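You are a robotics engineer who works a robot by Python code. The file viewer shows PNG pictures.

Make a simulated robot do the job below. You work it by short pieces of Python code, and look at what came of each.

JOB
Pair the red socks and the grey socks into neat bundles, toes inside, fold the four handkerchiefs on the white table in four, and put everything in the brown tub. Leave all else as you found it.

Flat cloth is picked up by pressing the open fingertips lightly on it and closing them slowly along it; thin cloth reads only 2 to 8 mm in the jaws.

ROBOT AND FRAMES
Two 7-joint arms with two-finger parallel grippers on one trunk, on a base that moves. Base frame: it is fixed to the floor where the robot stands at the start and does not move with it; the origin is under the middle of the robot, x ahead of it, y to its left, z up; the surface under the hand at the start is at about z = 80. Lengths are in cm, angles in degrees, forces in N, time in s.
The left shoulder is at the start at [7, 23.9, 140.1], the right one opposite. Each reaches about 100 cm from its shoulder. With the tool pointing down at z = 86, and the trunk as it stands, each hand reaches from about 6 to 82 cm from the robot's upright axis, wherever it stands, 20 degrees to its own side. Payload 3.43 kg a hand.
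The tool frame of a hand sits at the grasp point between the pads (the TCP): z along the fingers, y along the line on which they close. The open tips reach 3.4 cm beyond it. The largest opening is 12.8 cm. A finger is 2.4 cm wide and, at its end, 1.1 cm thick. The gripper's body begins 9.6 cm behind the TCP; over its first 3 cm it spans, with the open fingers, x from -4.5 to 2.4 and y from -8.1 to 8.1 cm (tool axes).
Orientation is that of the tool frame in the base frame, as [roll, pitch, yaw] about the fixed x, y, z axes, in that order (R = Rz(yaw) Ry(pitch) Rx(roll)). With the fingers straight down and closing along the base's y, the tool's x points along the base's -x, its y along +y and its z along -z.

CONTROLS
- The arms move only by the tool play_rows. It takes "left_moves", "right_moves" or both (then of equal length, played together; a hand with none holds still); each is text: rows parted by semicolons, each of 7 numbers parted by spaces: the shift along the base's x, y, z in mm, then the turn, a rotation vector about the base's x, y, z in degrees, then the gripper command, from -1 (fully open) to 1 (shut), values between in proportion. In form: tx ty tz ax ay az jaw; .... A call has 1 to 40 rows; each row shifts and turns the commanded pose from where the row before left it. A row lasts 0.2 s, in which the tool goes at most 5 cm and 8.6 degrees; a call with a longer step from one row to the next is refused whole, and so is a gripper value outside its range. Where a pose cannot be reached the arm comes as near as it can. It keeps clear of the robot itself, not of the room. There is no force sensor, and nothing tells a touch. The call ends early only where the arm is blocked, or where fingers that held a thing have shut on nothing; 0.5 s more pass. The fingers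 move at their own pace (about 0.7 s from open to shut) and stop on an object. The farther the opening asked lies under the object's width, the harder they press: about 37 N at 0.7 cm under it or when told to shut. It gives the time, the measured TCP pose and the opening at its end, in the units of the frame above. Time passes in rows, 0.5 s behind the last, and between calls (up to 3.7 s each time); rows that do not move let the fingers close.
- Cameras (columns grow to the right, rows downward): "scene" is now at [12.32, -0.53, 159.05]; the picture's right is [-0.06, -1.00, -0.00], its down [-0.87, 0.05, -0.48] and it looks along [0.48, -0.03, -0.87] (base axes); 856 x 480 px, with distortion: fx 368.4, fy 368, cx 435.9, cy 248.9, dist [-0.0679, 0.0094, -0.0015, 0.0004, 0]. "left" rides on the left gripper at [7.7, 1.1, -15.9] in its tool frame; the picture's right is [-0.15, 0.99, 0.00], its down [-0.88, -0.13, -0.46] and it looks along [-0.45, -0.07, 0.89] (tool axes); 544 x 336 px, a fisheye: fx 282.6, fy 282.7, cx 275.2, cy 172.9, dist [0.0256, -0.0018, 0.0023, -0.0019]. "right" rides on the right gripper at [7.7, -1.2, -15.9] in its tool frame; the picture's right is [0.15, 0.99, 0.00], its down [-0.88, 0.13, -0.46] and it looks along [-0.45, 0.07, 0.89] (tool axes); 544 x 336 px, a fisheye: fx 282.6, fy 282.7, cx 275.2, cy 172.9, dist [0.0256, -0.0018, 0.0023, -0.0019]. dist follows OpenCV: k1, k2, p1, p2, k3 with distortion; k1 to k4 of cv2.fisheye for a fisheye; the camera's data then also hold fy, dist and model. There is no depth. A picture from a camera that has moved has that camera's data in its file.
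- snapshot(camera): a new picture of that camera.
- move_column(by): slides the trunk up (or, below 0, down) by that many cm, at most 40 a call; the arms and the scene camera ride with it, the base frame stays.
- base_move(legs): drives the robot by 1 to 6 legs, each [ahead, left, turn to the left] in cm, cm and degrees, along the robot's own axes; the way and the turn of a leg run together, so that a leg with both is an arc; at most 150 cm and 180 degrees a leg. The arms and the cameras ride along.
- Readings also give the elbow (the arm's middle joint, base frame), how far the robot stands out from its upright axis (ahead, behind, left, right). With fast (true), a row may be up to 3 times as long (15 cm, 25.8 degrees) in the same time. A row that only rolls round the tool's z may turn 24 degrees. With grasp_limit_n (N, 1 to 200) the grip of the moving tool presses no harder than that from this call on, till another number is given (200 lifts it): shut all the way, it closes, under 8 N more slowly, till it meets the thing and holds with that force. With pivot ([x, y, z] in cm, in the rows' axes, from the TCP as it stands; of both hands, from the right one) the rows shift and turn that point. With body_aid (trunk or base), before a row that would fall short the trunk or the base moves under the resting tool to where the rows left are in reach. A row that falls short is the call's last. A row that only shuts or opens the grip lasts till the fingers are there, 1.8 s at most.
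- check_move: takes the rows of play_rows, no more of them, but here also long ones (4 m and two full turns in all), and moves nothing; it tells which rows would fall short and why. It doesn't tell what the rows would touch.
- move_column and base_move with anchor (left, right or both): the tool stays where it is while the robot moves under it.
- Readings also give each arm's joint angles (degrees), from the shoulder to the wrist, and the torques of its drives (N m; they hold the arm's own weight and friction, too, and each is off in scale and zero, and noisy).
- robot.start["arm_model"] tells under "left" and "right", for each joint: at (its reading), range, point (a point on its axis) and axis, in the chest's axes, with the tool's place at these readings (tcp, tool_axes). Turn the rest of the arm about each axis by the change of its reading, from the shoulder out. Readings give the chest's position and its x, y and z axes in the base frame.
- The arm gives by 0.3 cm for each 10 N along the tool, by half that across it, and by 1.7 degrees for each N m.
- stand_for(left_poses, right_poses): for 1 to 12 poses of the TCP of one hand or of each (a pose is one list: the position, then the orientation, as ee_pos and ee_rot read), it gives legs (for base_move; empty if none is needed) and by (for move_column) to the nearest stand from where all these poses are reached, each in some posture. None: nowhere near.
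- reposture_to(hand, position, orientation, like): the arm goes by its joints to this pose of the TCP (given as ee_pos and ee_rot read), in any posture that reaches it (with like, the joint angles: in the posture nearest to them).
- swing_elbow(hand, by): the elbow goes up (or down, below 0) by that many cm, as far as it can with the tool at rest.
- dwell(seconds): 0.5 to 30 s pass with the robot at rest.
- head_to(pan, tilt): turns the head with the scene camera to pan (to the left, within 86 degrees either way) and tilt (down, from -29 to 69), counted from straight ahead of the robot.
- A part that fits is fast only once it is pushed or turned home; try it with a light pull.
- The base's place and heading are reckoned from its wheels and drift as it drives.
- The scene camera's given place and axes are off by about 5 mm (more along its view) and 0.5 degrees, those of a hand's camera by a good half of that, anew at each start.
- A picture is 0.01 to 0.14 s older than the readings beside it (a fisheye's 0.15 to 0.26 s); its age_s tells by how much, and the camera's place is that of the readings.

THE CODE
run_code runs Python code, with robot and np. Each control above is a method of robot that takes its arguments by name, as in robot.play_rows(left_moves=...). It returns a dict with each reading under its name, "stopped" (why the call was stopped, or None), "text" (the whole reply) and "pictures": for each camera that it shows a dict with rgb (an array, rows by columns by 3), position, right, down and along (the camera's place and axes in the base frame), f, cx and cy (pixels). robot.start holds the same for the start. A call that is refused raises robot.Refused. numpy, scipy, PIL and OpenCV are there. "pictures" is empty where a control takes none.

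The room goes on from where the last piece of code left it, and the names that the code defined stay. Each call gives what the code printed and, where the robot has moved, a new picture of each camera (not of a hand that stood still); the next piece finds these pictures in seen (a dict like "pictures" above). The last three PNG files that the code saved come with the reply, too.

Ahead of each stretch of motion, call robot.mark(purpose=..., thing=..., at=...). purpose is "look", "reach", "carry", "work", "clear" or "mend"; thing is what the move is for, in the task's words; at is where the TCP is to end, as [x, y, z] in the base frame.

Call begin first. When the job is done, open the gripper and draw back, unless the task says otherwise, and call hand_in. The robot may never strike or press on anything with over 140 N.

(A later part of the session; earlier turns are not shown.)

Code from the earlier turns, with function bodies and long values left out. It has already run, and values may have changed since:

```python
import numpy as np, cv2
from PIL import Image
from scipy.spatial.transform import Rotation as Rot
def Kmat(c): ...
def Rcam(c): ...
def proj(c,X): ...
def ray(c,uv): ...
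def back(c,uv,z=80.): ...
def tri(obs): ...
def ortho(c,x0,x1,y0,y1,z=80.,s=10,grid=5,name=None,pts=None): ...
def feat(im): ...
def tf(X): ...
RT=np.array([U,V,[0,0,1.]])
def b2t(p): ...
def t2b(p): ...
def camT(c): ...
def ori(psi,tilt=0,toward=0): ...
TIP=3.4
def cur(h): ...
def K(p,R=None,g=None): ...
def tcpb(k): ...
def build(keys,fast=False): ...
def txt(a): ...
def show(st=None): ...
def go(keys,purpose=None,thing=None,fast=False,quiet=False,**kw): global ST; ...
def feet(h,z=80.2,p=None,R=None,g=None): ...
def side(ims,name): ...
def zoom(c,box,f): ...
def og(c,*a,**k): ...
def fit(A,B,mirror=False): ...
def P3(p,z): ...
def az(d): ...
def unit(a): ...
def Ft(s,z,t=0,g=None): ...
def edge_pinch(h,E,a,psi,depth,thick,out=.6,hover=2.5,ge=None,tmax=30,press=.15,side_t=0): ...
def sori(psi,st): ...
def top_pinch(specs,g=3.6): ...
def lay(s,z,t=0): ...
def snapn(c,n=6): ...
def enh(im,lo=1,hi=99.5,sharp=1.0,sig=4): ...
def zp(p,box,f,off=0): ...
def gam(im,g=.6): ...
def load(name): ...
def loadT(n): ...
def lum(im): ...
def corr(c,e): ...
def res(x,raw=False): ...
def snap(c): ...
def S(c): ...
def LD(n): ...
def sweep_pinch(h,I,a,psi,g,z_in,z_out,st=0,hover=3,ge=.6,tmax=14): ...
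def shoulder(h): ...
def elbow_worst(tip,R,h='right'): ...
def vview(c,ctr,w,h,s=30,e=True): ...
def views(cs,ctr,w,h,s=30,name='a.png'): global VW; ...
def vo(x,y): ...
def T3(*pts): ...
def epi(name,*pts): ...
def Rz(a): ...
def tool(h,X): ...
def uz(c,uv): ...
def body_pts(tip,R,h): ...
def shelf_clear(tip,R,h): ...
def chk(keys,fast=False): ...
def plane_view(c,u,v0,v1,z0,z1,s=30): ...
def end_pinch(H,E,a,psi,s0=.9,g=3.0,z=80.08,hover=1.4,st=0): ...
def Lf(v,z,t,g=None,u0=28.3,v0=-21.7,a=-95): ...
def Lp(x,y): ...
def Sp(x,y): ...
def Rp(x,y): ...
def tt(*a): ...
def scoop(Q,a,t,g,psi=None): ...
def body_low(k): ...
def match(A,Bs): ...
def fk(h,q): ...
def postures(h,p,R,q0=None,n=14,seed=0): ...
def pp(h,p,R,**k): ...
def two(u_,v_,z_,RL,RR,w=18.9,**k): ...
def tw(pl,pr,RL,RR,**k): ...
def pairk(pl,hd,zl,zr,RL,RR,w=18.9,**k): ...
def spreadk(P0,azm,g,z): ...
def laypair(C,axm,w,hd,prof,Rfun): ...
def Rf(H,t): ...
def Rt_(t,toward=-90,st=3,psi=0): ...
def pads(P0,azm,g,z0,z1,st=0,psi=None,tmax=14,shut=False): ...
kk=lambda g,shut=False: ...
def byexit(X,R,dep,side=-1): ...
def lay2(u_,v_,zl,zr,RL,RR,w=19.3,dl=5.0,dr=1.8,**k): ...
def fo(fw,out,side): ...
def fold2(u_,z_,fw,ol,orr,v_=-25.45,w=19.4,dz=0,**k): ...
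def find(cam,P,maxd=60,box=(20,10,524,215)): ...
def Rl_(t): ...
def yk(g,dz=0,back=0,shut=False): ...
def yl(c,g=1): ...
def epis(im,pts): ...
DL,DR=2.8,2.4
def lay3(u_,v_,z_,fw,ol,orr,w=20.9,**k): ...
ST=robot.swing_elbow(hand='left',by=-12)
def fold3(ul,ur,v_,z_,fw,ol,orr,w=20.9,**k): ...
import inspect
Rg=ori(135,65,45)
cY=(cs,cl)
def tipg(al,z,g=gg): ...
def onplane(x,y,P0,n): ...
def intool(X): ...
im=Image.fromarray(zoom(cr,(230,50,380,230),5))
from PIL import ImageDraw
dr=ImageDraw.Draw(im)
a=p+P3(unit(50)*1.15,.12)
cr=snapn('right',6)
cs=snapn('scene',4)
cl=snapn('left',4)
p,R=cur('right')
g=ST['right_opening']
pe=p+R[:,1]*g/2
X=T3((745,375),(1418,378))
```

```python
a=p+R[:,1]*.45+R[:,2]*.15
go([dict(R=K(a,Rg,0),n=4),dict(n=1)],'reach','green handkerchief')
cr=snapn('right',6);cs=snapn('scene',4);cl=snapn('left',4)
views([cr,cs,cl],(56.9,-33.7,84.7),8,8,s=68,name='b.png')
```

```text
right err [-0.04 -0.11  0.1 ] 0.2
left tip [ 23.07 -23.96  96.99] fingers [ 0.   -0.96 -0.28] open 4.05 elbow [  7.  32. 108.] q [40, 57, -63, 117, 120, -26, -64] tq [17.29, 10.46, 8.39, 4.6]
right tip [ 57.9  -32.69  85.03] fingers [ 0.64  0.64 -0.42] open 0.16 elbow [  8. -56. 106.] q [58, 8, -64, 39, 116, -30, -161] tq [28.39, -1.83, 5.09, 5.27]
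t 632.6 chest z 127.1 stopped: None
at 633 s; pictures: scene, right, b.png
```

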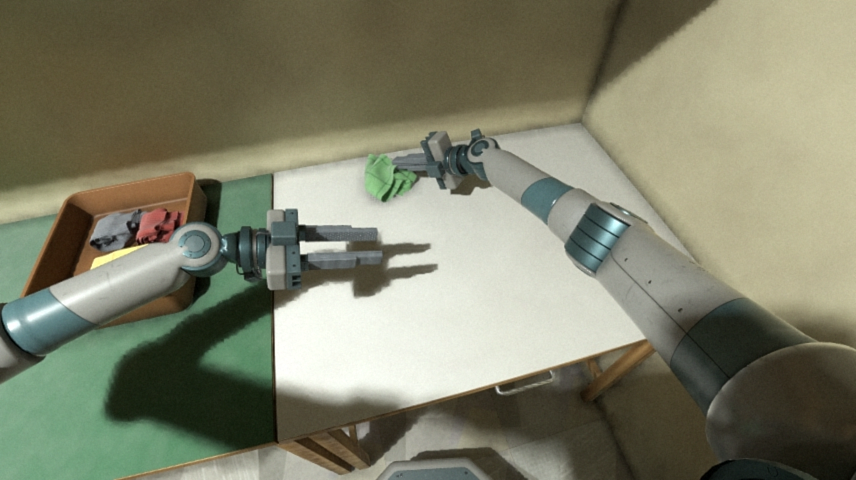

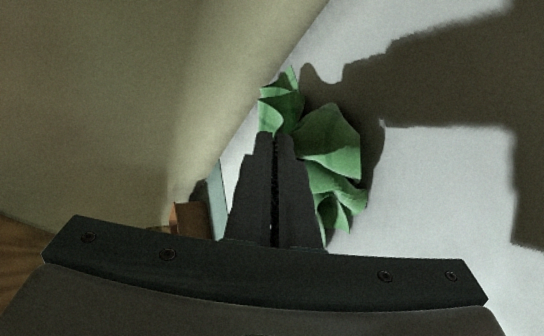

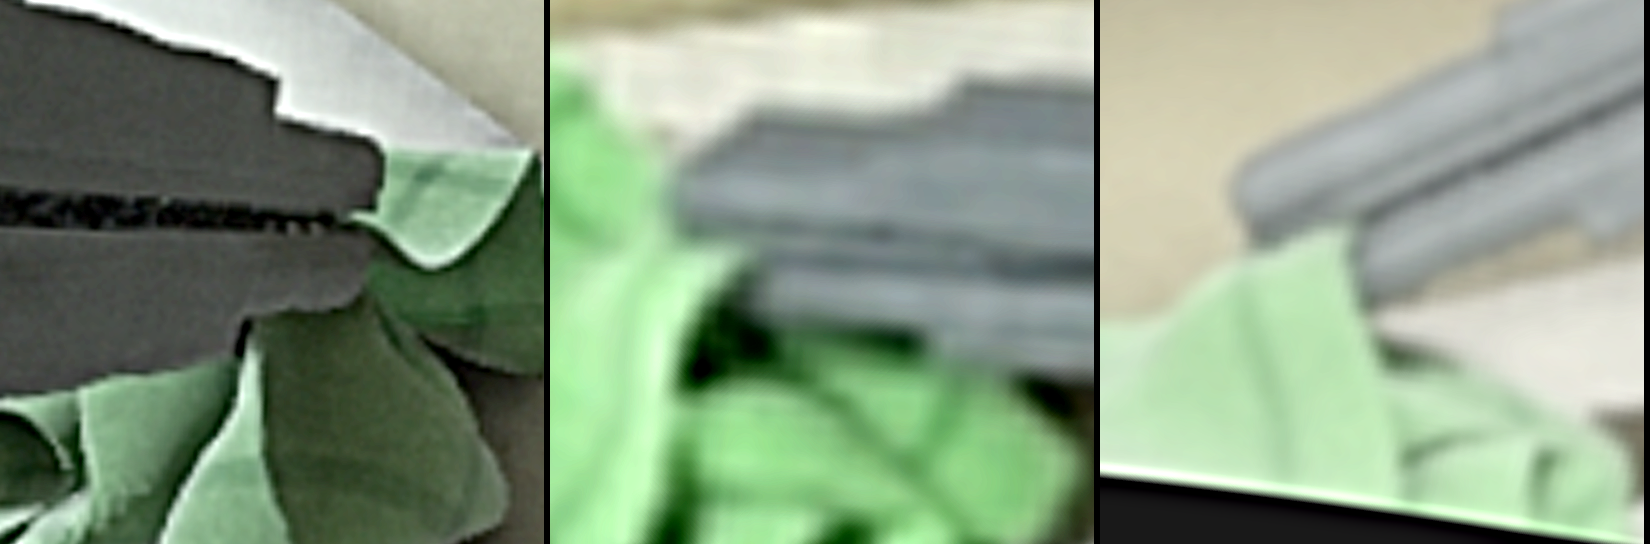

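```python
k1=[dict(R=K((57.3,-32.6,88),Rg),v=1.6),dict(R=K((55,-33.2,95),ori(130,61,43)),v=3)]
k2=[dict(R=K((48.5,-36,104),ori(118,52,42)),v=3.5),dict(R=K((36,-40.5,113),ori(98,36,40)),v=3.5),dict(R=K((22.5,-44,119),ori(80,19,40)),v=3)]
print(chk(k1+k2))
go(k1,'work','green handkerchief')
```

```text
right shelf clearance 3.1
right elbow at worst v [-59.5, -65.2, -71.4, -76.3, -77.9]
20 rows: every row is in reach
True
right err [-0.07 -0.02  0.01] 0.2
left tip [ 23.07 -23.98  96.96] fingers [ 0.   -0.96 -0.28] open 4.05 elbow [  7.  32. 108.] q [40, 57, -63, 117, 120, -26, -64] tq [17.31, 10.94, 8.02, 4.61]
right tip [ 54.93 -33.22  95.01] fingers [ 0.64  0.6  -0.49] open 0.16 elbow [  9. -66. 116.] q [74, 21, -91, 67, 101, -18, -112] tq [29.68, -0.34, 8.72, 1.68]
t 634.1 chest z 127.03 stopped: None
at 634 s; pictures: scene, right
```

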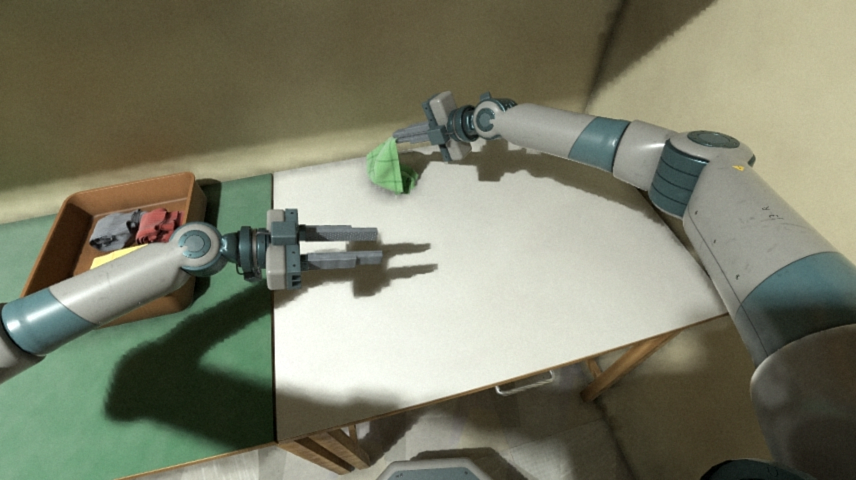

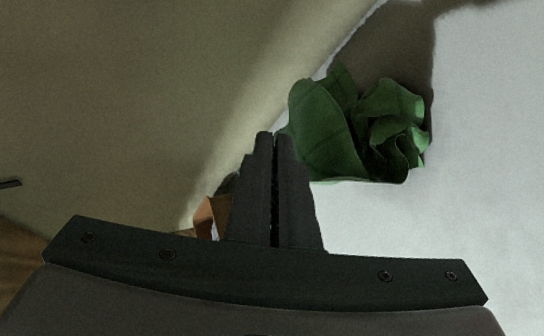

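```python
k2=[dict(R=K((48,-36,104),ori(118,53,42)),v=3.5),dict(R=K((35,-40.5,112),ori(98,40,38)),v=3.5),dict(R=K((26,-43,116.5),ori(85,28,38)),v=3.5),dict(R=K((22.5,-44,119),ori(80,21,38)),v=2.2)]
for k in k2: print(round(shelf_clear(k['R'][0],k['R'][1],'right'),1))
print(chk(k2))
```

```text
15.3
6.4
5.1
4.7
right shelf clearance 4.6
right elbow at worst v [-71.9, -77.7, -78.9, -78.4]
14 rows: every row is in reach
True
at 634 s; pictures: scene
```

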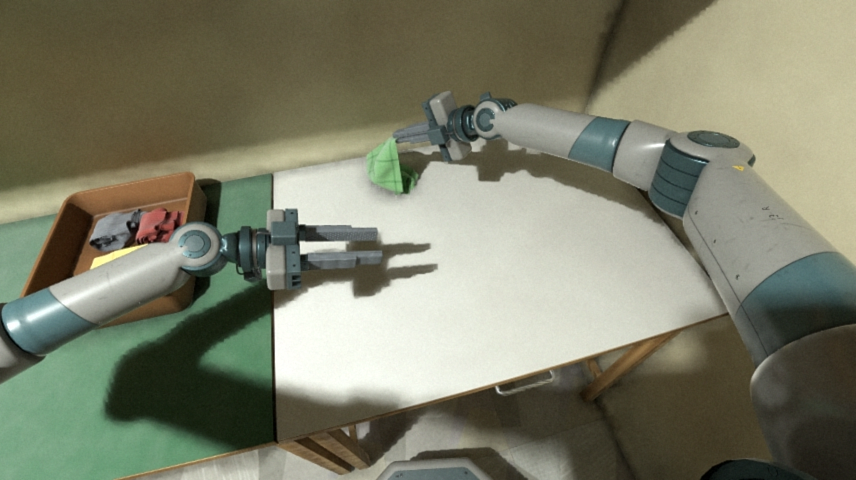

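```python
go(k2,'work','green handkerchief')
ST=robot.dwell(seconds=1.5)
cr=snapn('right',6);cs=snapn('scene',6);cl=snapn('left',6)
views([cs,cl,cr],(23,-43,101),26,44,s=21,name='b.png')
```

```text
right err [-0.04 -0.01  0.06] 0.2
left tip [ 23.08 -24.02  96.98] fingers [ 0.   -0.96 -0.28] open 4.05 elbow [  7.  32. 108.] q [40, 57, -63, 117, 120, -26, -64] tq [16.53, 11.15, 8.07, 4.71]
right tip [ 22.46 -44.01 119.06] fingers [ 0.28  0.22 -0.94] open 0.16 elbow [ -5. -77. 145.] q [124, 43, -106, 118, 107, -67, -19] tq [20.49, -5.79, 8.46, -3.66]
t 637.6 chest z 127.08 stopped: None
at 640 s; pictures: scene, right, b.png
```

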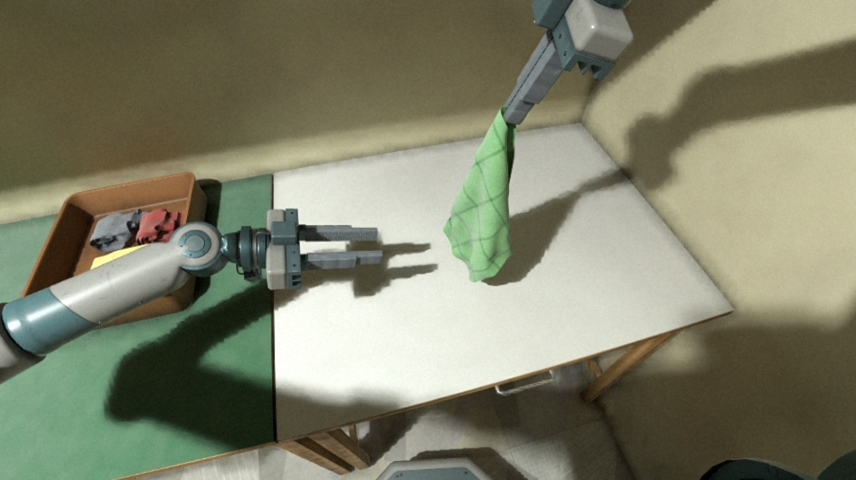

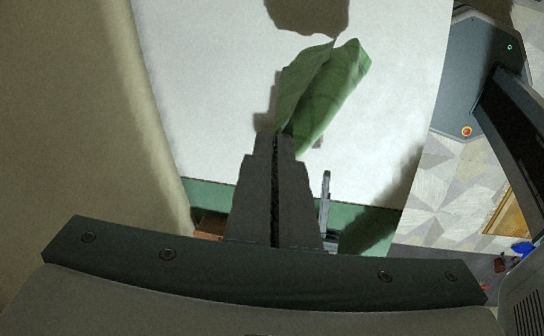

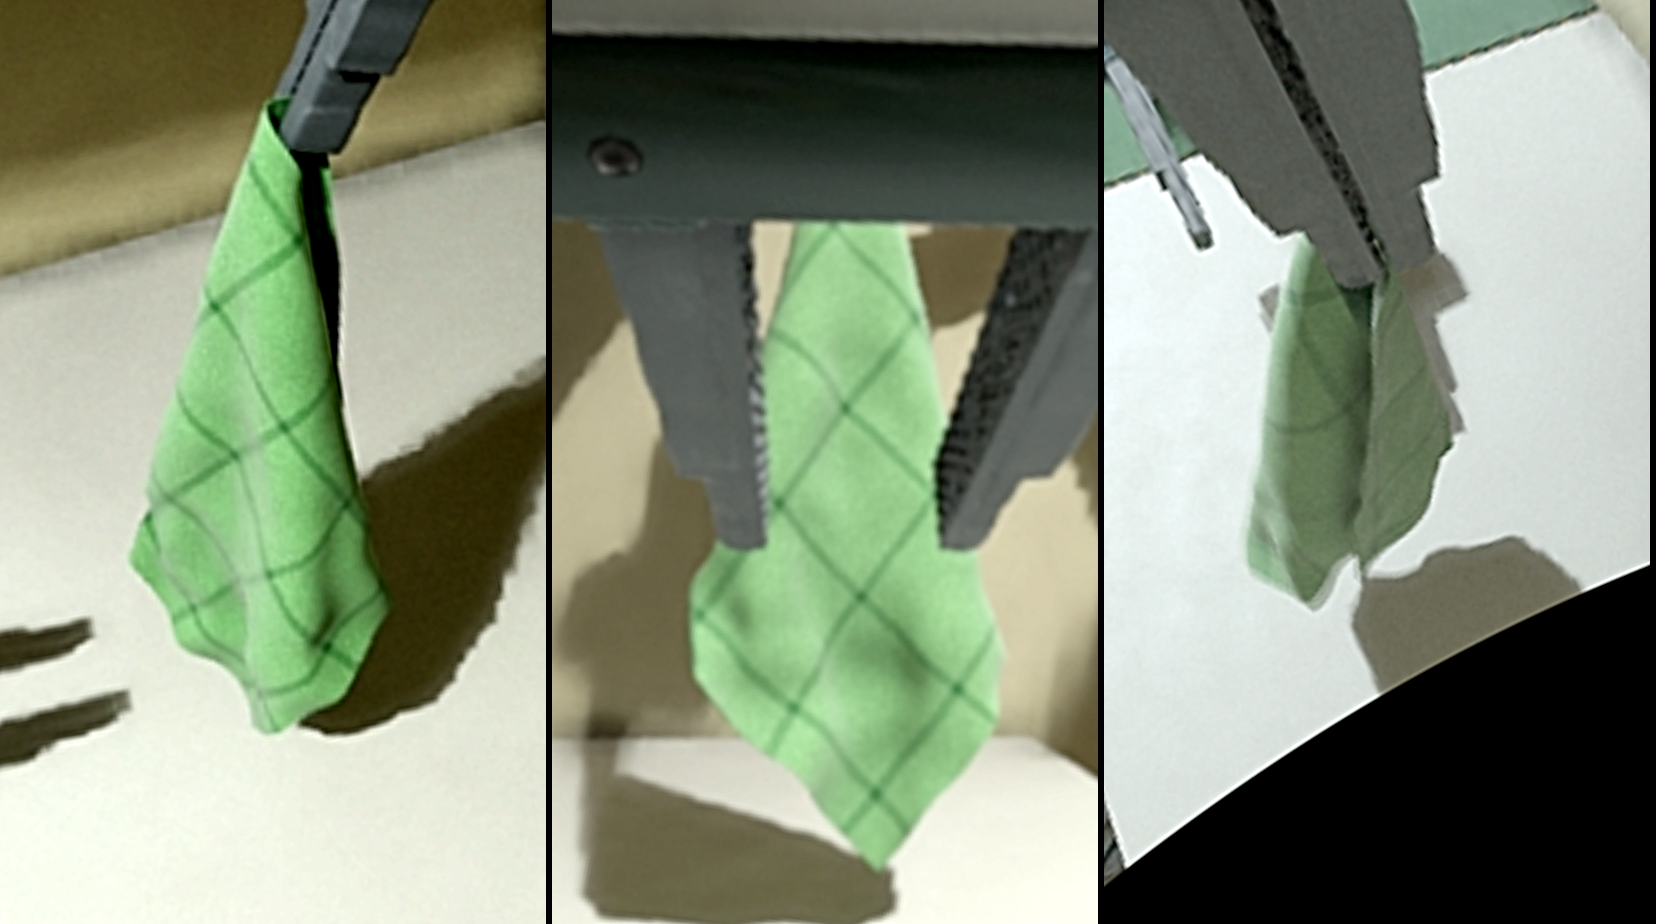

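```python
cr=snapn('right',12);cs=snapn('scene',12);cl=snapn('left',8)
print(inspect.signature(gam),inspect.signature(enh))
side([zoom(dict(rgb=gam(cr,.7)['rgb'] if isinstance(gam(cr,.7),dict) else gam(cr,.7)),(260,20,390,170),6),zoom(dict(rgb=gam(cs,.7)['rgb'] if isinstance(gam(cs,.7),dict) else gam(cs,.7)),(430,90,540,290),4.5)],'a.png')
```

```text
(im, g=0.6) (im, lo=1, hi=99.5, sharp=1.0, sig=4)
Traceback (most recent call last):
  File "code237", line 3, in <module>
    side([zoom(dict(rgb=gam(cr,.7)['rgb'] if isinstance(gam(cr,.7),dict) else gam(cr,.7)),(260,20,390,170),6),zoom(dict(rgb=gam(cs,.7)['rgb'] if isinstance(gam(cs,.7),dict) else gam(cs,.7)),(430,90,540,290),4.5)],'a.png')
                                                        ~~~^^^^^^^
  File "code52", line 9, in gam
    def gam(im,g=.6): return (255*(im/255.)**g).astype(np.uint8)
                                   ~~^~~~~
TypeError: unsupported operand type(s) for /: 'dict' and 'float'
at 640 s; pictures: none, as the robot has not moved
```

```python
side([enh(gam(zoom(cr,(260,20,390,170),6),.7)),gam(zoom(cs,(430,90,540,290),4.5),.7)],'a.png')
```

```text
at 640 s; pictures: a.png
```

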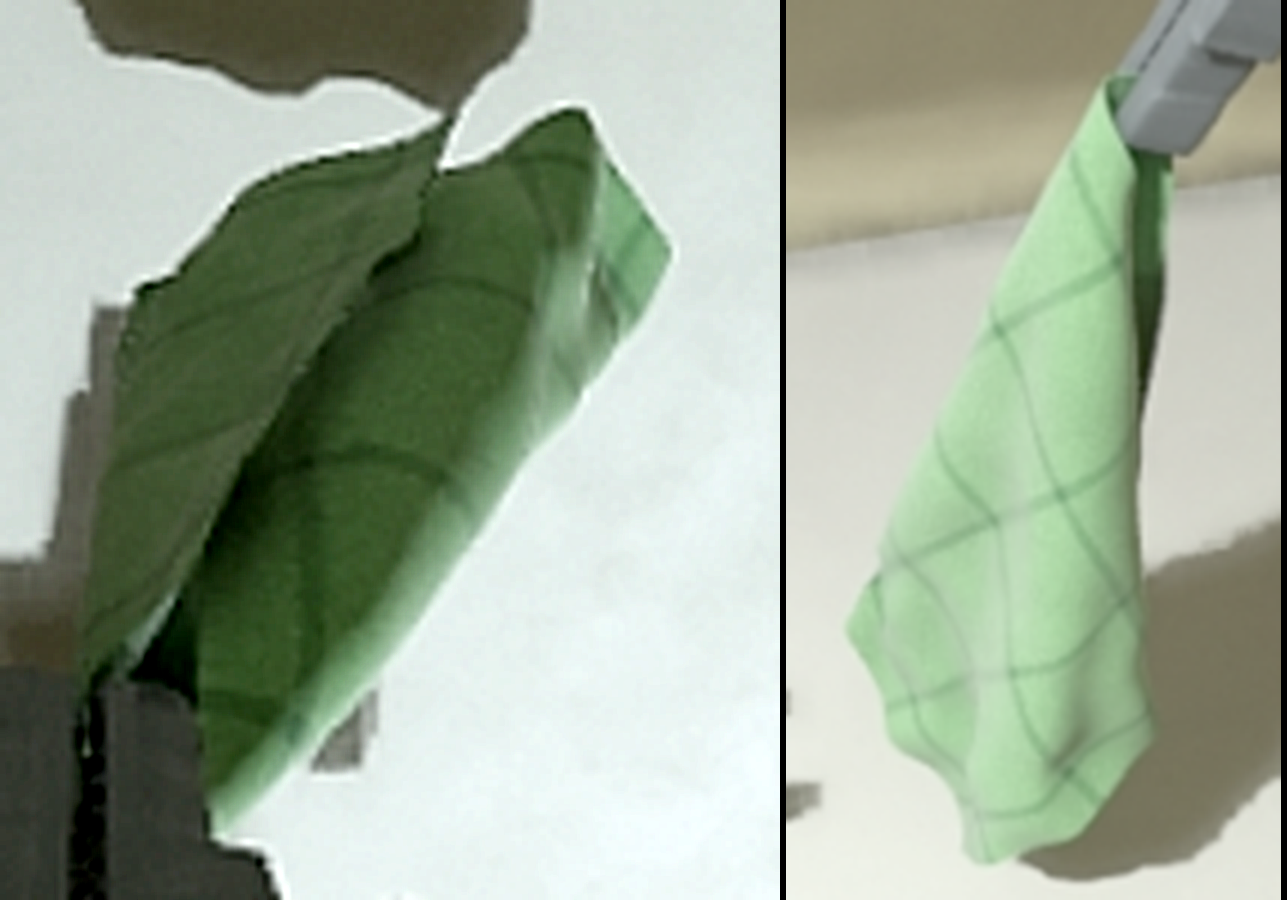

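```python
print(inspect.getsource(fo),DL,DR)
print([j['range'] for j in robot.start['arm_model']['right']['joints']] if 'joints' in robot.start['arm_model']['right'] else robot.start['arm_model']['right'])
p,R=cur('right')
r=ray(cr,(260+452/6-.5,20+113/6-.5))[0];o=np.array(cr['position'])
for t in np.arange(40,52,1.):
    X=o+r*t
    if 23<np.linalg.norm(X-p)<27: print(np.round(X,1),round(np.linalg.norm(X-p),1),np.round(proj(cs,X)[0]))
def foR(fw,out,psi): return fo(fw,out,'R')@Rot.from_euler('z',90-psi,degrees=True).as_matrix()
print(np.round(foR(0,0,-50)-ori(-50),3))
for psi in(-40,-60,-80):
  print('psi',psi)
  for P,fw,out in[((22.5,-44,119),18,-8),((13,-45,110),2,-10),((27,-44,95),7,-18),((45,-43.5,83.5),14,-20),((36,-43.5,91),16,-20),((23,-43.5,82),42,-15)]:
    pp('right',np.array(P,float),foR(fw,out,psi))
```

```text
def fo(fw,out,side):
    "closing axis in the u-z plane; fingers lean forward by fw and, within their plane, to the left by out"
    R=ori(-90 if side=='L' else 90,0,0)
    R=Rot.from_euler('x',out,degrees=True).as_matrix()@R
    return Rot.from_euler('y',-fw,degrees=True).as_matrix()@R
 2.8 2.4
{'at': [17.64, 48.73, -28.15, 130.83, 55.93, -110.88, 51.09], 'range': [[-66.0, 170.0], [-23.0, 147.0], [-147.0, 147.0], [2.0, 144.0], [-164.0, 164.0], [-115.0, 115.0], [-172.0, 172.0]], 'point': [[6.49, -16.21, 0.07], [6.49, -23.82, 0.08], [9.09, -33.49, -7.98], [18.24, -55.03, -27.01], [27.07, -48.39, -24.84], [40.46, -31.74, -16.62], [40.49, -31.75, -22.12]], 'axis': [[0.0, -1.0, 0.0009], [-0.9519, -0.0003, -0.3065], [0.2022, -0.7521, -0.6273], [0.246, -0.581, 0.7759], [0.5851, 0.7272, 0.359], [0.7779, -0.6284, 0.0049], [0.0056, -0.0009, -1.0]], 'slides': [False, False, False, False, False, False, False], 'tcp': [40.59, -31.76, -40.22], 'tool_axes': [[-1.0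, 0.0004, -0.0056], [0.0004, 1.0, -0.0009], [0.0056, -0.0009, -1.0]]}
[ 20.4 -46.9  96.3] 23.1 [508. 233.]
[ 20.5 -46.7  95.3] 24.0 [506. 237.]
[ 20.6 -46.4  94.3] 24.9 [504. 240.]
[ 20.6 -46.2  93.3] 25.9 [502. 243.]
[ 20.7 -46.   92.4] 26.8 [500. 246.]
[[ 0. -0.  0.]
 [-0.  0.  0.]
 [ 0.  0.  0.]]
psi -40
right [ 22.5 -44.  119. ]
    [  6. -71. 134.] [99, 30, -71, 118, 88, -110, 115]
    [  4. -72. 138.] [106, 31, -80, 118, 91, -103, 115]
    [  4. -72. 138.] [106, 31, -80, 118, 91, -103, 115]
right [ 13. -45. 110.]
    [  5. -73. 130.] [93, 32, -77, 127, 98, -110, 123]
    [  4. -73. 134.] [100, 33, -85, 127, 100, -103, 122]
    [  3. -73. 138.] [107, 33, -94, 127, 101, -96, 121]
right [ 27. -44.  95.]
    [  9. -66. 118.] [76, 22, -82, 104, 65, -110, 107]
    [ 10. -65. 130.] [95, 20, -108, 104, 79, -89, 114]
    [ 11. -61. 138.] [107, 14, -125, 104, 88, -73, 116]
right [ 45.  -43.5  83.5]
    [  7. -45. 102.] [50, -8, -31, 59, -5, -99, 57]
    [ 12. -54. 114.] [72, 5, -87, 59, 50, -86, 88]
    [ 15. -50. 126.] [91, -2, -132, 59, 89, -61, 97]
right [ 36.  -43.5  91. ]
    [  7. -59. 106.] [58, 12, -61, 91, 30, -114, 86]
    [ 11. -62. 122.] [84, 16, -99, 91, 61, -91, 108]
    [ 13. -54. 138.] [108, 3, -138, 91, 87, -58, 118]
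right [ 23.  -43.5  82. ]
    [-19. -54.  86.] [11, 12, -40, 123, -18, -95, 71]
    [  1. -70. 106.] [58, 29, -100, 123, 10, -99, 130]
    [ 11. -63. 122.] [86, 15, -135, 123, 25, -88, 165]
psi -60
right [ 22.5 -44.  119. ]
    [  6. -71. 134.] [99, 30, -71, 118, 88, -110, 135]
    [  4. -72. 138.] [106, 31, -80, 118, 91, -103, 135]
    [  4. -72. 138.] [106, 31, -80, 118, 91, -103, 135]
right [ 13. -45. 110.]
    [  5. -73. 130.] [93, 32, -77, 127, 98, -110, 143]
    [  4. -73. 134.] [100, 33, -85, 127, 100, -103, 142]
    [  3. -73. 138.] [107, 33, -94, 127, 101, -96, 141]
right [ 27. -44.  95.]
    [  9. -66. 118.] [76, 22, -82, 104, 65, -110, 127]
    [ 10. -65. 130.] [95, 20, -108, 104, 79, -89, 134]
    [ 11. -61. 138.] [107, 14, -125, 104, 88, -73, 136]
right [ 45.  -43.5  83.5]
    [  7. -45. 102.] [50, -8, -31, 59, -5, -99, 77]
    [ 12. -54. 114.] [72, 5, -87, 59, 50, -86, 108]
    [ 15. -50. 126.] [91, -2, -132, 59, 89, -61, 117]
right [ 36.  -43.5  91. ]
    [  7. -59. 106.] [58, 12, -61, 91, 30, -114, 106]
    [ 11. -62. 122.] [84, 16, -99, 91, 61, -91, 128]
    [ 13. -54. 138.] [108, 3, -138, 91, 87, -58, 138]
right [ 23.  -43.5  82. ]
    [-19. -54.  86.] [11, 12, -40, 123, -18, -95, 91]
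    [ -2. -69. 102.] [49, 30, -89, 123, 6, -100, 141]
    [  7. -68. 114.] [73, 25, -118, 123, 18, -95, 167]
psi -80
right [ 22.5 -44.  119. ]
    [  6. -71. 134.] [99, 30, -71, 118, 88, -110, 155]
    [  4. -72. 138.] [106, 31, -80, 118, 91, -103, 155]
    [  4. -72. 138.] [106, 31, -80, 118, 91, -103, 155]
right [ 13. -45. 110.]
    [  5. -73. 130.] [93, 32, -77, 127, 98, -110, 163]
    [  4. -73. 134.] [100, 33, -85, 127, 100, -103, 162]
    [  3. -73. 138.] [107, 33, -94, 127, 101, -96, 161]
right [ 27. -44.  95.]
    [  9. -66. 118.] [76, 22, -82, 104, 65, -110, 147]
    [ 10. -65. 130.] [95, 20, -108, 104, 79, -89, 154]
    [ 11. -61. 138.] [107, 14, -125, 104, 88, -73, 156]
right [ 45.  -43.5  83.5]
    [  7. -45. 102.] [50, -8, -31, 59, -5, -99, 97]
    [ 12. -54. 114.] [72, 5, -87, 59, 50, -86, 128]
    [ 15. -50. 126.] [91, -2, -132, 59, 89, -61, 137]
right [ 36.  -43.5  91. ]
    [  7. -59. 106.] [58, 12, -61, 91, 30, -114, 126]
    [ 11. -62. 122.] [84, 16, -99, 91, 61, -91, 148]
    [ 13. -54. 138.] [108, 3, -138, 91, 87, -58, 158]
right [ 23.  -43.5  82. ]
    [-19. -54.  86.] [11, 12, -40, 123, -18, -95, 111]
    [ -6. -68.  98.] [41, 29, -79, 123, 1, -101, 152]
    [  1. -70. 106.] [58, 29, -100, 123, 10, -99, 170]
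at 640 s; pictures: none, as the robot has not moved
```

```python
for fw,out,psi in[(8,12,-55),(12,15,-55),(6,20,-60)]:
    Rn=foR(fw,out,psi);pp('right',np.array((21,-43,119.)),Rn);print(round(shelf_clear(np.array((21,-43,119.)),Rn,'right'),1))
Rn=foR(9,14,-55)
ks=[dict(R=K((22,-43.7,119),foR(14,13,35)),n=8),dict(R=K((21.4,-43.3,119),foR(11,13,-10)),n=7),dict(R=K((21,-43,119),Rn),n=8)]
print(chk(ks))
```

```text
right [ 21. -43. 119.]
    [  5. -74. 126.] [85, 33, -52, 113, 97, -110, 123]
    [  1. -76. 134.] [100, 39, -73, 113, 104, -94, 119]
    [ -0. -77. 138.] [108, 40, -84, 113, 108, -86, 117]
3.5
right [ 21. -43. 119.]
    [  5. -73. 122.] [78, 31, -43, 116, 93, -113, 122]
    [  1. -77. 130.] [92, 40, -63, 116, 100, -96, 120]
    [ -2. -78. 138.] [108, 43, -85, 116, 106, -80, 117]
4.4
right [ 21. -43. 119.]
    [  4. -74. 122.] [78, 33, -43, 111, 99, -110, 125]
    [  1. -77. 130.] [92, 41, -65, 111, 106, -93, 121]
    [ -2. -78. 138.] [109, 44, -88, 111, 114, -79, 116]
4.0
right shelf clearance 3.7
right elbow at worst v [-78.0, -77.4, -77.3]
23 rows: every row is in reach
True
at 640 s; pictures: scene
```

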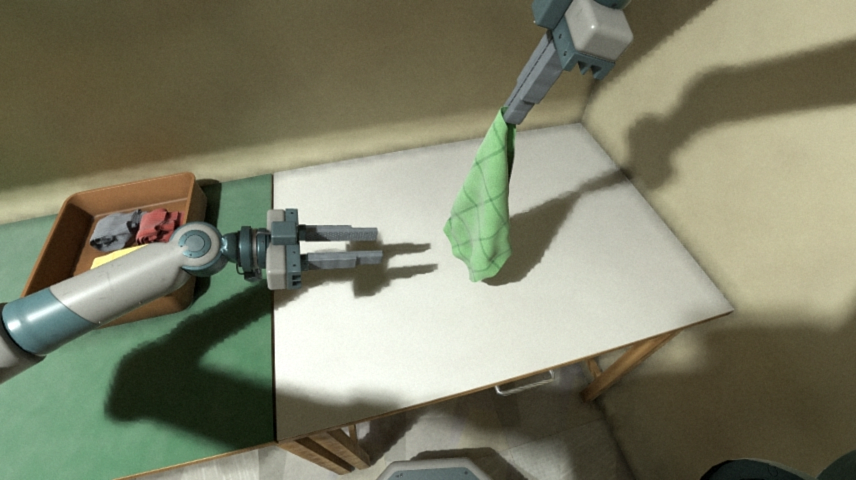

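```python
ks=[dict(R=K((21.3,-43.7,119),foR(15,13,35)),n=7),dict(R=K((20.4,-43.3,119),foR(11,13,-10)),n=6),dict(R=K((20,-43,119),Rn),n=8)]
if chk(ks): go(ks,'work','green handkerchief')
ST=robot.dwell(seconds=1.5)
cr=snapn('right',8);cs=snapn('scene',8);cl=snapn('left',8)
views([cs,cl,cr],(20,-42,101),26,44,s=21,name='b.png')
```

```text
right shelf clearance 4.5
right elbow at worst v [-78.4, -77.8, -77.7]
21 rows: every row is in reach
right err [ 0.04  0.07 -0.15] 0.3
left tip [ 23.06 -24.01  96.99] fingers [ 0.   -0.96 -0.28] open 4.05 elbow [  6.  31. 108.] q [40, 57, -63, 117, 120, -26, -64] tq [16.25, 10.89, 8.3, 3.9]
right tip [ 20.04 -42.93 118.85] fingers [ 0.15  0.24 -0.96] open 0.16 elbow [ -7. -74. 152.] q [137, 37, -123, 116, 124, -58, 105] tq [18.91, -7.08, 7.44, -4.55]
t 645.5 chest z 127.16 stopped: None
at 649 s; pictures: scene, right, b.png
```

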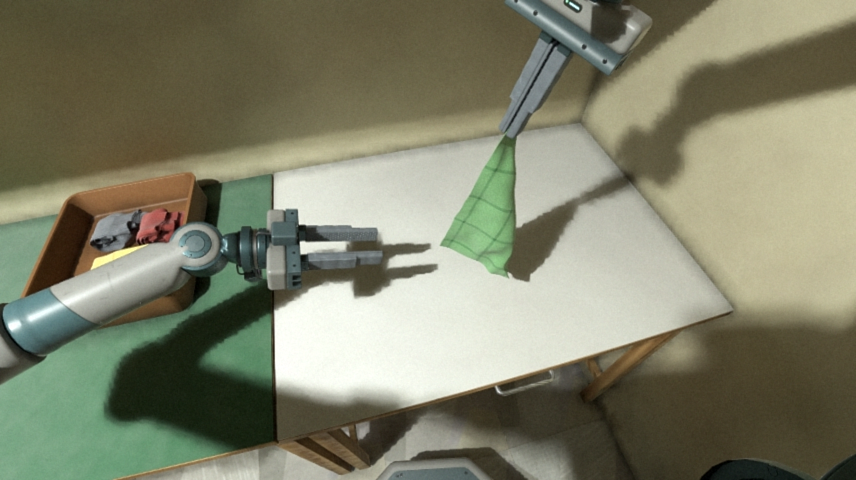

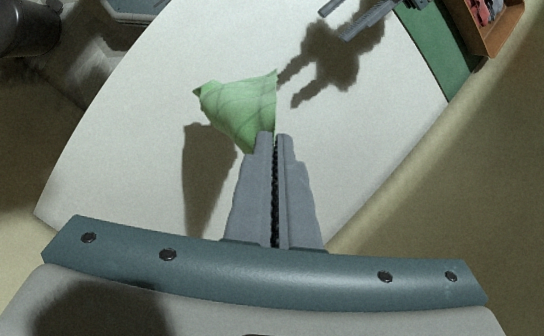

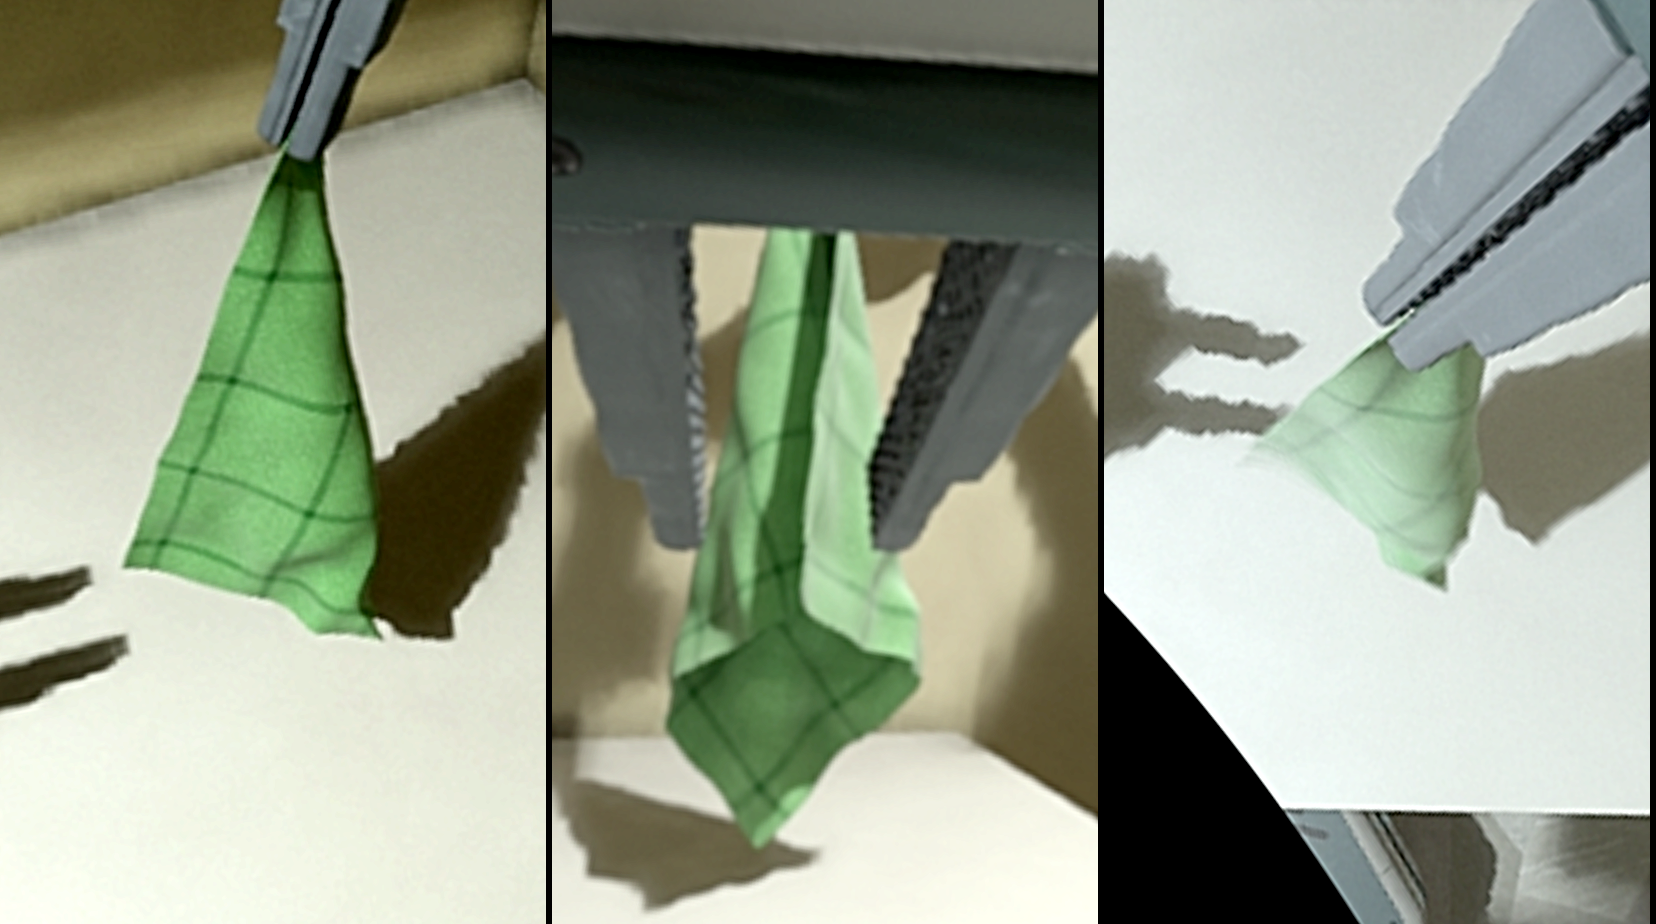

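```python
cr=snapn('right',4);cs=snapn('scene',4);cl=snapn('left',4)
views([cs,cl,cr],(20,-38.5,95.5),14,16,s=39,name='b.png')
```

```text
at 649 s; pictures: b.png
```

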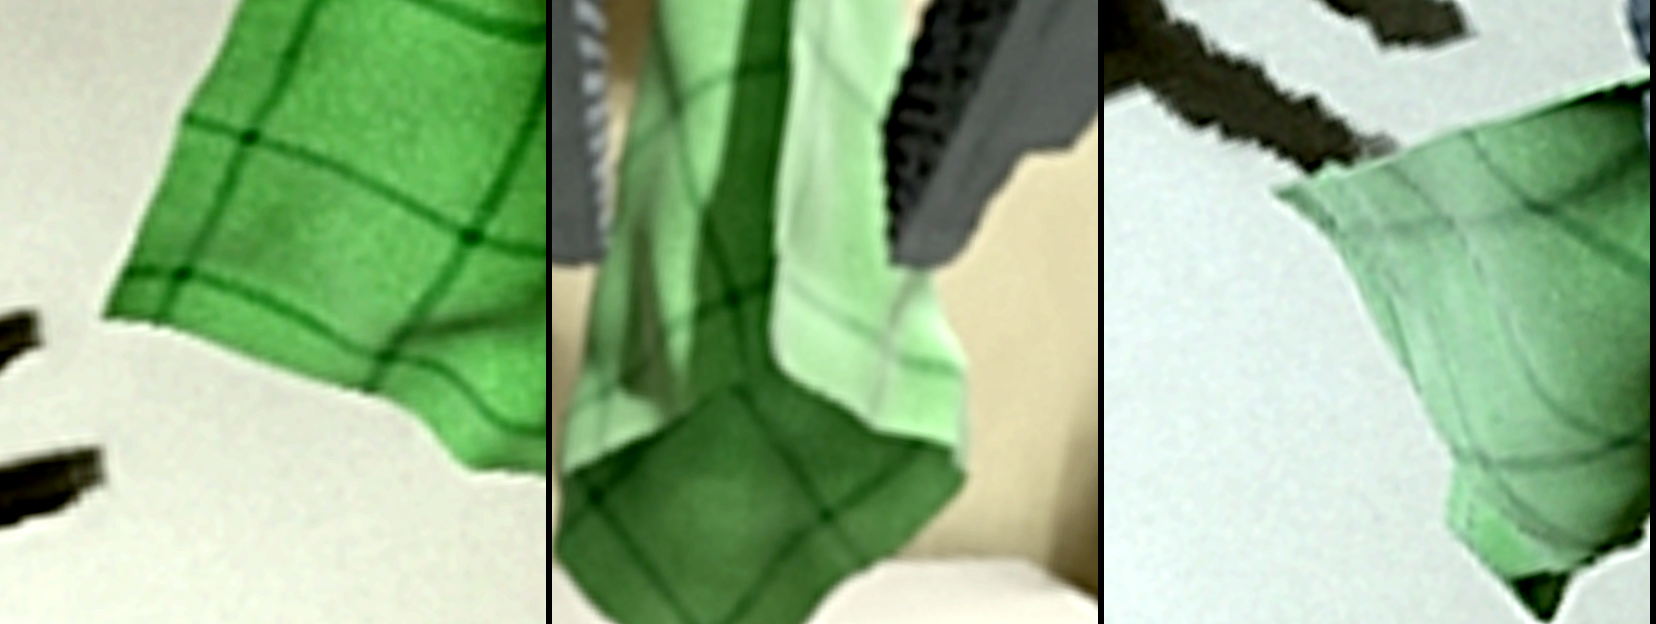

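```python
B=T3((104,317),(769,340),(1272,191))
T3((104,317),(1272,191))
print('cross');T3((185,273),(790,290),(1340,232))
print('edge line 1');T3((124,273),(775,280),(1312,180))
print('edge line 2');T3((184,120),(792,25),(1388,160))
print('bottom line');T3((372,390),(872,425),(1455,460))
print('cross2');T3((385,357),(892,345),(1490,462))
print(np.linalg.norm(B-cur('right')[0]))
s=[snap('left') for _ in range(3)];print([np.abs(a['rgb'].astype(int)-cl['rgb']).mean() for a in s])
```

```text
[ 21.9 -34.6  94.9] [0.4, 1.3, 0.4]
[ 21.9 -34.6  94.9] [0.0, 0.1]
cross
[ 21.3 -36.7  96.1] [1.3, 2.3, 0.7]
edge line 1
[ 22.  -35.4  96.3] [1.1, 3.7, 2.6]
edge line 2
[ 21.4 -37.3 102.4] [3.5, 3.5, 5.9]
bottom line
[ 18.3 -41.3  92.4] [3.8, 0.7, 4.6]
cross2
[ 17.9 -41.8  94.5] [5.4, 1.7, 6.1]
25.465913848837545
[np.float64(1.8241932189542485), np.float64(8.541336586718021), np.float64(1.9528569240196079)]
at 649 s; pictures: none, as the robot has not moved
```

```python
aL=-106;RLg=ori(aL,76,aL);tipL=np.array((21.25,-37.1,95.55))
ks=[dict(L=K(tipL-RLg[:,2]*6.5,RLg,3.2),v=2.5),dict(L=K(tipL,RLg,3.2),v=1.7)]
if chk(ks): go(ks,'reach','green handkerchief')
cr=snapn('right',4);cs=snapn('scene',4);cl=snapn('left',4)
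views([cs,cl,cr],(21.5,-36,95.5),12,14,s=45,name='b.png')
```

```text
7 rows: every row is in reach
left err [0.04 0.05 0.08] 0.2
left tip [ 21.29 -37.05  95.63] fingers [-0.27 -0.93 -0.24] open 3.15 elbow [ 14.  19. 103.] q [47, 37, -67, 102, 122, -40, -71] tq [21.56, 4.61, 8.54, 5.25]
right tip [ 20.02 -42.98 118.87] fingers [ 0.15  0.24 -0.96] open 0.16 elbow [ -7. -73. 152.] q [137, 36, -124, 116, 125, -58, 105] tq [19.28, -6.33, 7.1, -4.63]
t 651.2 chest z 127.16 stopped: None
at 651 s; pictures: scene, left, b.png
```

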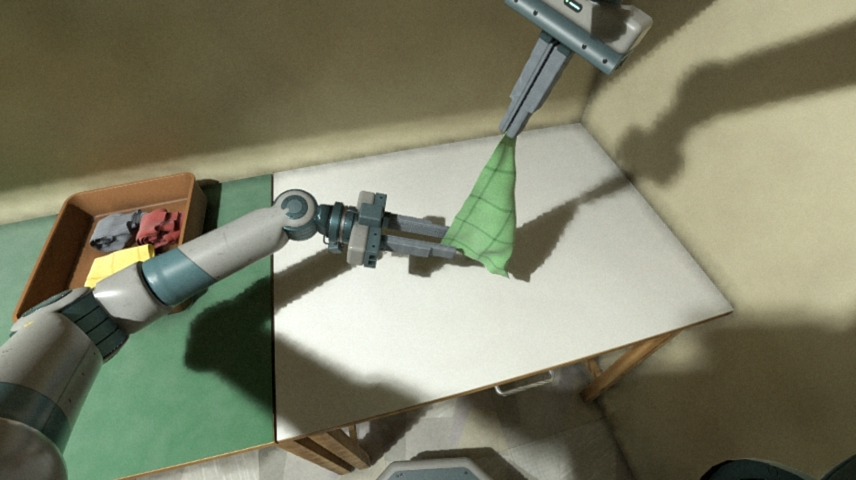

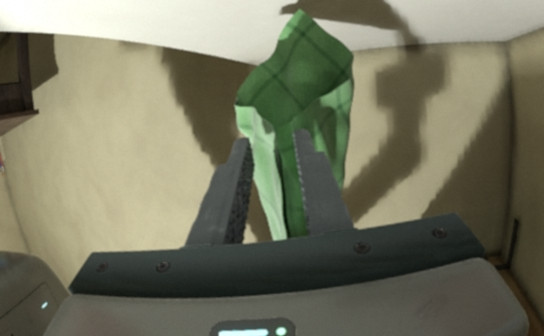

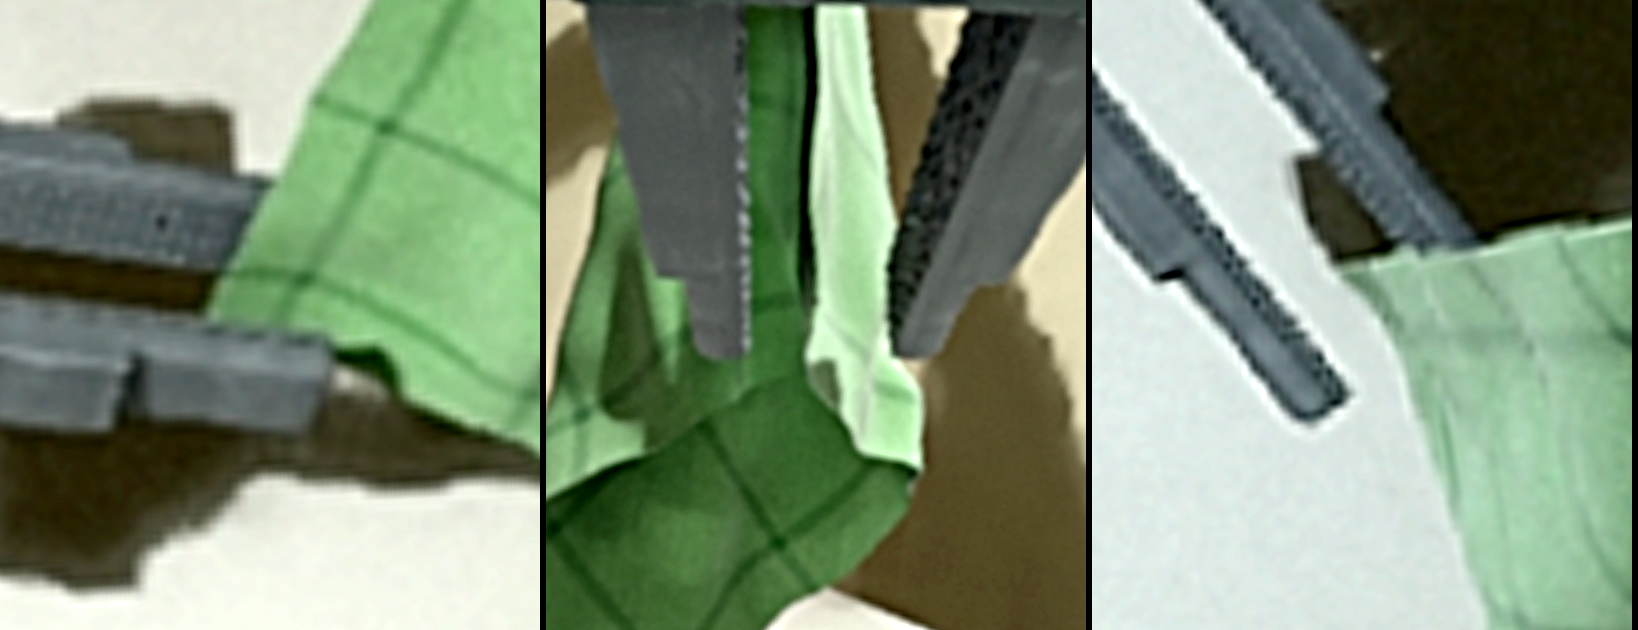

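```python
go([dict(L=K(None,None,0),n=4),dict(n=1)],'reach','green handkerchief')
def exL():
    p,R=cur('left');return p-R[:,2]*2.0-R[:,0]*1.2
def exR():
    p,R=cur('right');return p-R[:,2]*.2+R[:,0]*1.2
print(exL(),exR(),np.linalg.norm(exL()-exR()))
def layG(ul,ur,v_,z_,fw,ol,orr,w=22.0,psi=-80,fr=None,dzr=0,**k):
    return dict(L=byexit((ul,v_,z_),fo(fw,ol,'L'),2.0),R=byexit((ur,v_-w,z_+dzr),foR(fw if fr is None else fr,orr,psi),.2,side=1),**k)
for orr,psi in[(40,-80),(25,-75)]:
  print(orr,psi)
  for u_,z_,fw in[(14,112,4),(27,96,7),(45,84.6,18),(36,92,18),(23,83,38)]:
    k=layG(u_,u_,-19,z_,fw,-4,orr,psi=psi);pp('right',k['R'][0],k['R'][1])
```

```text
left err [-0.05  0.04 -0.06] 0.2
left tip [ 21.24 -37.01  95.57] fingers [-0.27 -0.93 -0.24] open 0.16 elbow [ 14.  19. 103.] q [47, 37, -67, 102, 122, -40, -71] tq [20.74, 4.73, 8.36, 5.13]
right tip [ 20.02 -42.98 118.87] fingers [ 0.15  0.24 -0.96] open 0.16 elbow [ -7. -73. 152.] q [137, 36, -124, 116, 125, -58, 105] tq [19.32, -6.68, 7.21, -4.74]
t 652.8 chest z 127.16 stopped: None
[ 21.70643749 -35.42586918  97.21854871] [ 19.26845701 -42.07748024 119.18429805] 23.079900829545437
40 -80
right [ 14.2715464  -41.77673029 111.10392377]
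    [ -3. -74. 106.] [49, 34, -21, 123, 100, -105, 142]
    [ -9. -83. 122.] [76, 55, -63, 123, 111, -72, 133]
    [-10. -83. 138.] [117, 55, -117, 123, 129, -47, 116]
right [ 27.31807127 -41.77673029  95.11936345]
    [ -3. -66.  98.] [39, 22, -21, 98, 75, -103, 110]
    [ -2. -79. 118.] [73, 45, -82, 98, 107, -58, 110]
    [  2. -76. 134.] [104, 37, -132, 98, 148, -33, 83]
right [ 45.48026078 -41.77673029  83.79623408]
    [  5. -57. 102.] [50, 7, -18, 51, 59, -84, 71]
    [  6. -65. 110.] [64, 21, -71, 51, 106, -59, 75]
    [  9. -66. 118.] [79, 21, -111, 51, 147, -45, 61]
right [ 36.48026078 -41.77673029  91.19623408]
    [ -1. -62.  98.] [41, 17, -21, 84, 66, -92, 92]
    [  0. -75. 114.] [67, 37, -78, 84, 103, -53, 96]
    [  6. -73. 130.] [97, 31, -131, 84, 158, -28, 64]
right [ 23.72620164 -41.77673029  82.40896596]
    [-20. -55.  86.] [8, 11, -1, 110, 56, -86, 69]
    [-17. -78. 102.] [31, 48, -56, 110, 71, -37, 95]
    [ -6. -81. 118.] [75, 50, -118, 110, 24, -6, 163]
25 -75
right [ 14.35664147 -41.96598767 111.35217696]
    [  1. -72. 110.] [59, 31, -29, 125, 96, -115, 146]
    [ -4. -81. 126.] [85, 49, -69, 125, 105, -82, 140]
    [ -6. -81. 138.] [113, 50, -104, 125, 114, -61, 132]
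right [ 27.39005714 -41.96598767  95.37172995]
    [ -0. -62.  98.] [42, 16, -22, 103, 60, -115, 110]
    [  0. -77. 118.] [73, 40, -78, 103, 90, -71, 121]
    [  4. -73. 138.] [110, 32, -133, 103, 121, -34, 109]
right [ 45.50277027 -41.96598767  84.05769945]
    [  5. -58. 102.] [50, 10, -31, 63, 52, -82, 83]
    [  7. -66. 114.] [71, 23, -84, 63, 92, -54, 93]
    [ 12. -63. 126.] [91, 16, -133, 63, 144, -31, 75]
right [ 36.50277027 -41.96598767  91.45769945]
    [  0. -60.  98.] [42, 13, -23, 92, 50, -100, 95]
    [  3. -74. 118.] [75, 36, -86, 92, 85, -56, 113]
    [  8. -67. 138.] [109, 21, -145, 92, 145, -17, 83]
right [ 23.65792722 -41.96598767  82.66236173]
    [-21. -56.  86.] [7, 13, -10, 120, 38, -84, 78]
    [-15. -78. 102.] [34, 47, -61, 120, 39, -50, 121]
    [ -4. -80. 118.] [75, 47, -116, 120, 16, -33, 167]
at 653 s; pictures: scene, left
```

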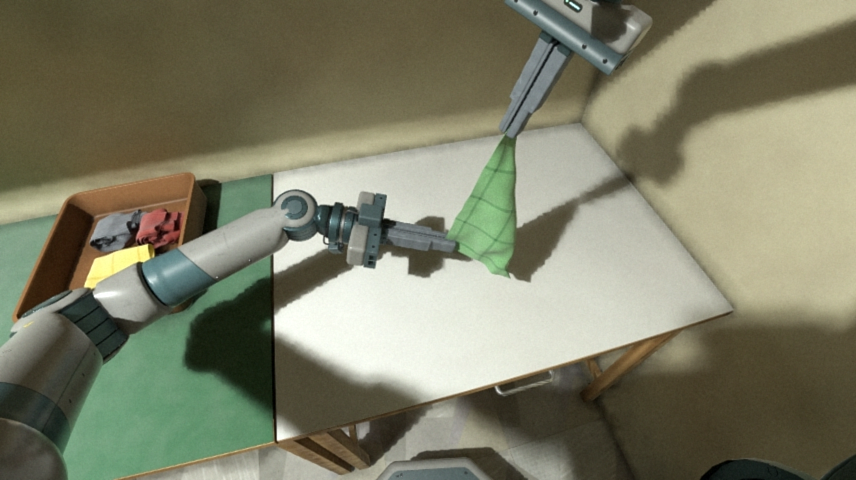

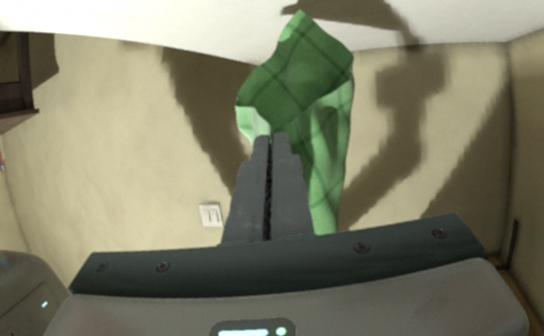

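```python
V0=-18.5;W=22.4
kf=layG(13,13,V0,110.5,4,-12,33,w=W)
mid=dict(L=byexit((17.5,-25,103),ori(-98,45,-96),2.0),R=byexit((16.2,-41.7,116),foR(7,24,-68),.2,side=1),v=2.6)
ks=[mid,dict(kf,v=2.4)]
pp('left',mid['L'][0],mid['L'][1]);pp('left',kf['L'][0],kf['L'][1])
out,end=build(ks)
def simex(ks):
    out,end=build(ks);res=[]
    st={h:cur(h) for h in out}
    tc={h:t2b((st[h][0]-st[h][1][:,2]*TIP)[None])[0] for h in out};Rb={h:RT.T@st[h][1] for h in out}
    for i in range(len(out['left'])):
        e={}
        for h in out:
            r=out[h][i];tc[h]=tc[h]+r[:3]/10;Rb[h]=Rot.from_rotvec(np.radians(r[3:6])).as_matrix()@Rb[h]
            R=RT@Rb[h];p=np.array(b2t(tc[h]))+R[:,2]*TIP
            e[h]=p-R[:,2]*2-R[:,0]*1.2 if h=='left' else p-R[:,2]*.2+R[:,0]*1.2
        res.append(round(float(np.linalg.norm(e['left']-e['right'])),1))
    return res
print(simex(ks));print(chk(ks))
```

```text
left [ 17.48246572 -25.5674782  100.7377752 ]
    [ 8. 12. 94.] [30, 22, -19, 131, 74, -102, -21]
    [ 16.  27. 118.] [70, 52, -79, 131, 84, -50, -11]
    [ 18.  22. 138.] [113, 43, -134, 131, 89, -13, -8]
left [ 13.15386808 -17.74204626 108.29958396]
    [ 22.  15. 118.] [73, 34, -53, 141, 93, -109, 23]
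    [ 21.  20. 130.] [94, 41, -78, 141, 95, -87, 21]
    [ 19.  21. 138.] [109, 42, -97, 141, 96, -73, 20]
[22.3, 21.7, 21.3, 21.2, 21.2, 21.0, 21.0, 21.3, 21.8, 22.4]
right shelf clearance 5.7
right elbow at worst v [-81.2, -83.7]
10 rows: every row is in reach
True
at 653 s; pictures: scene
```

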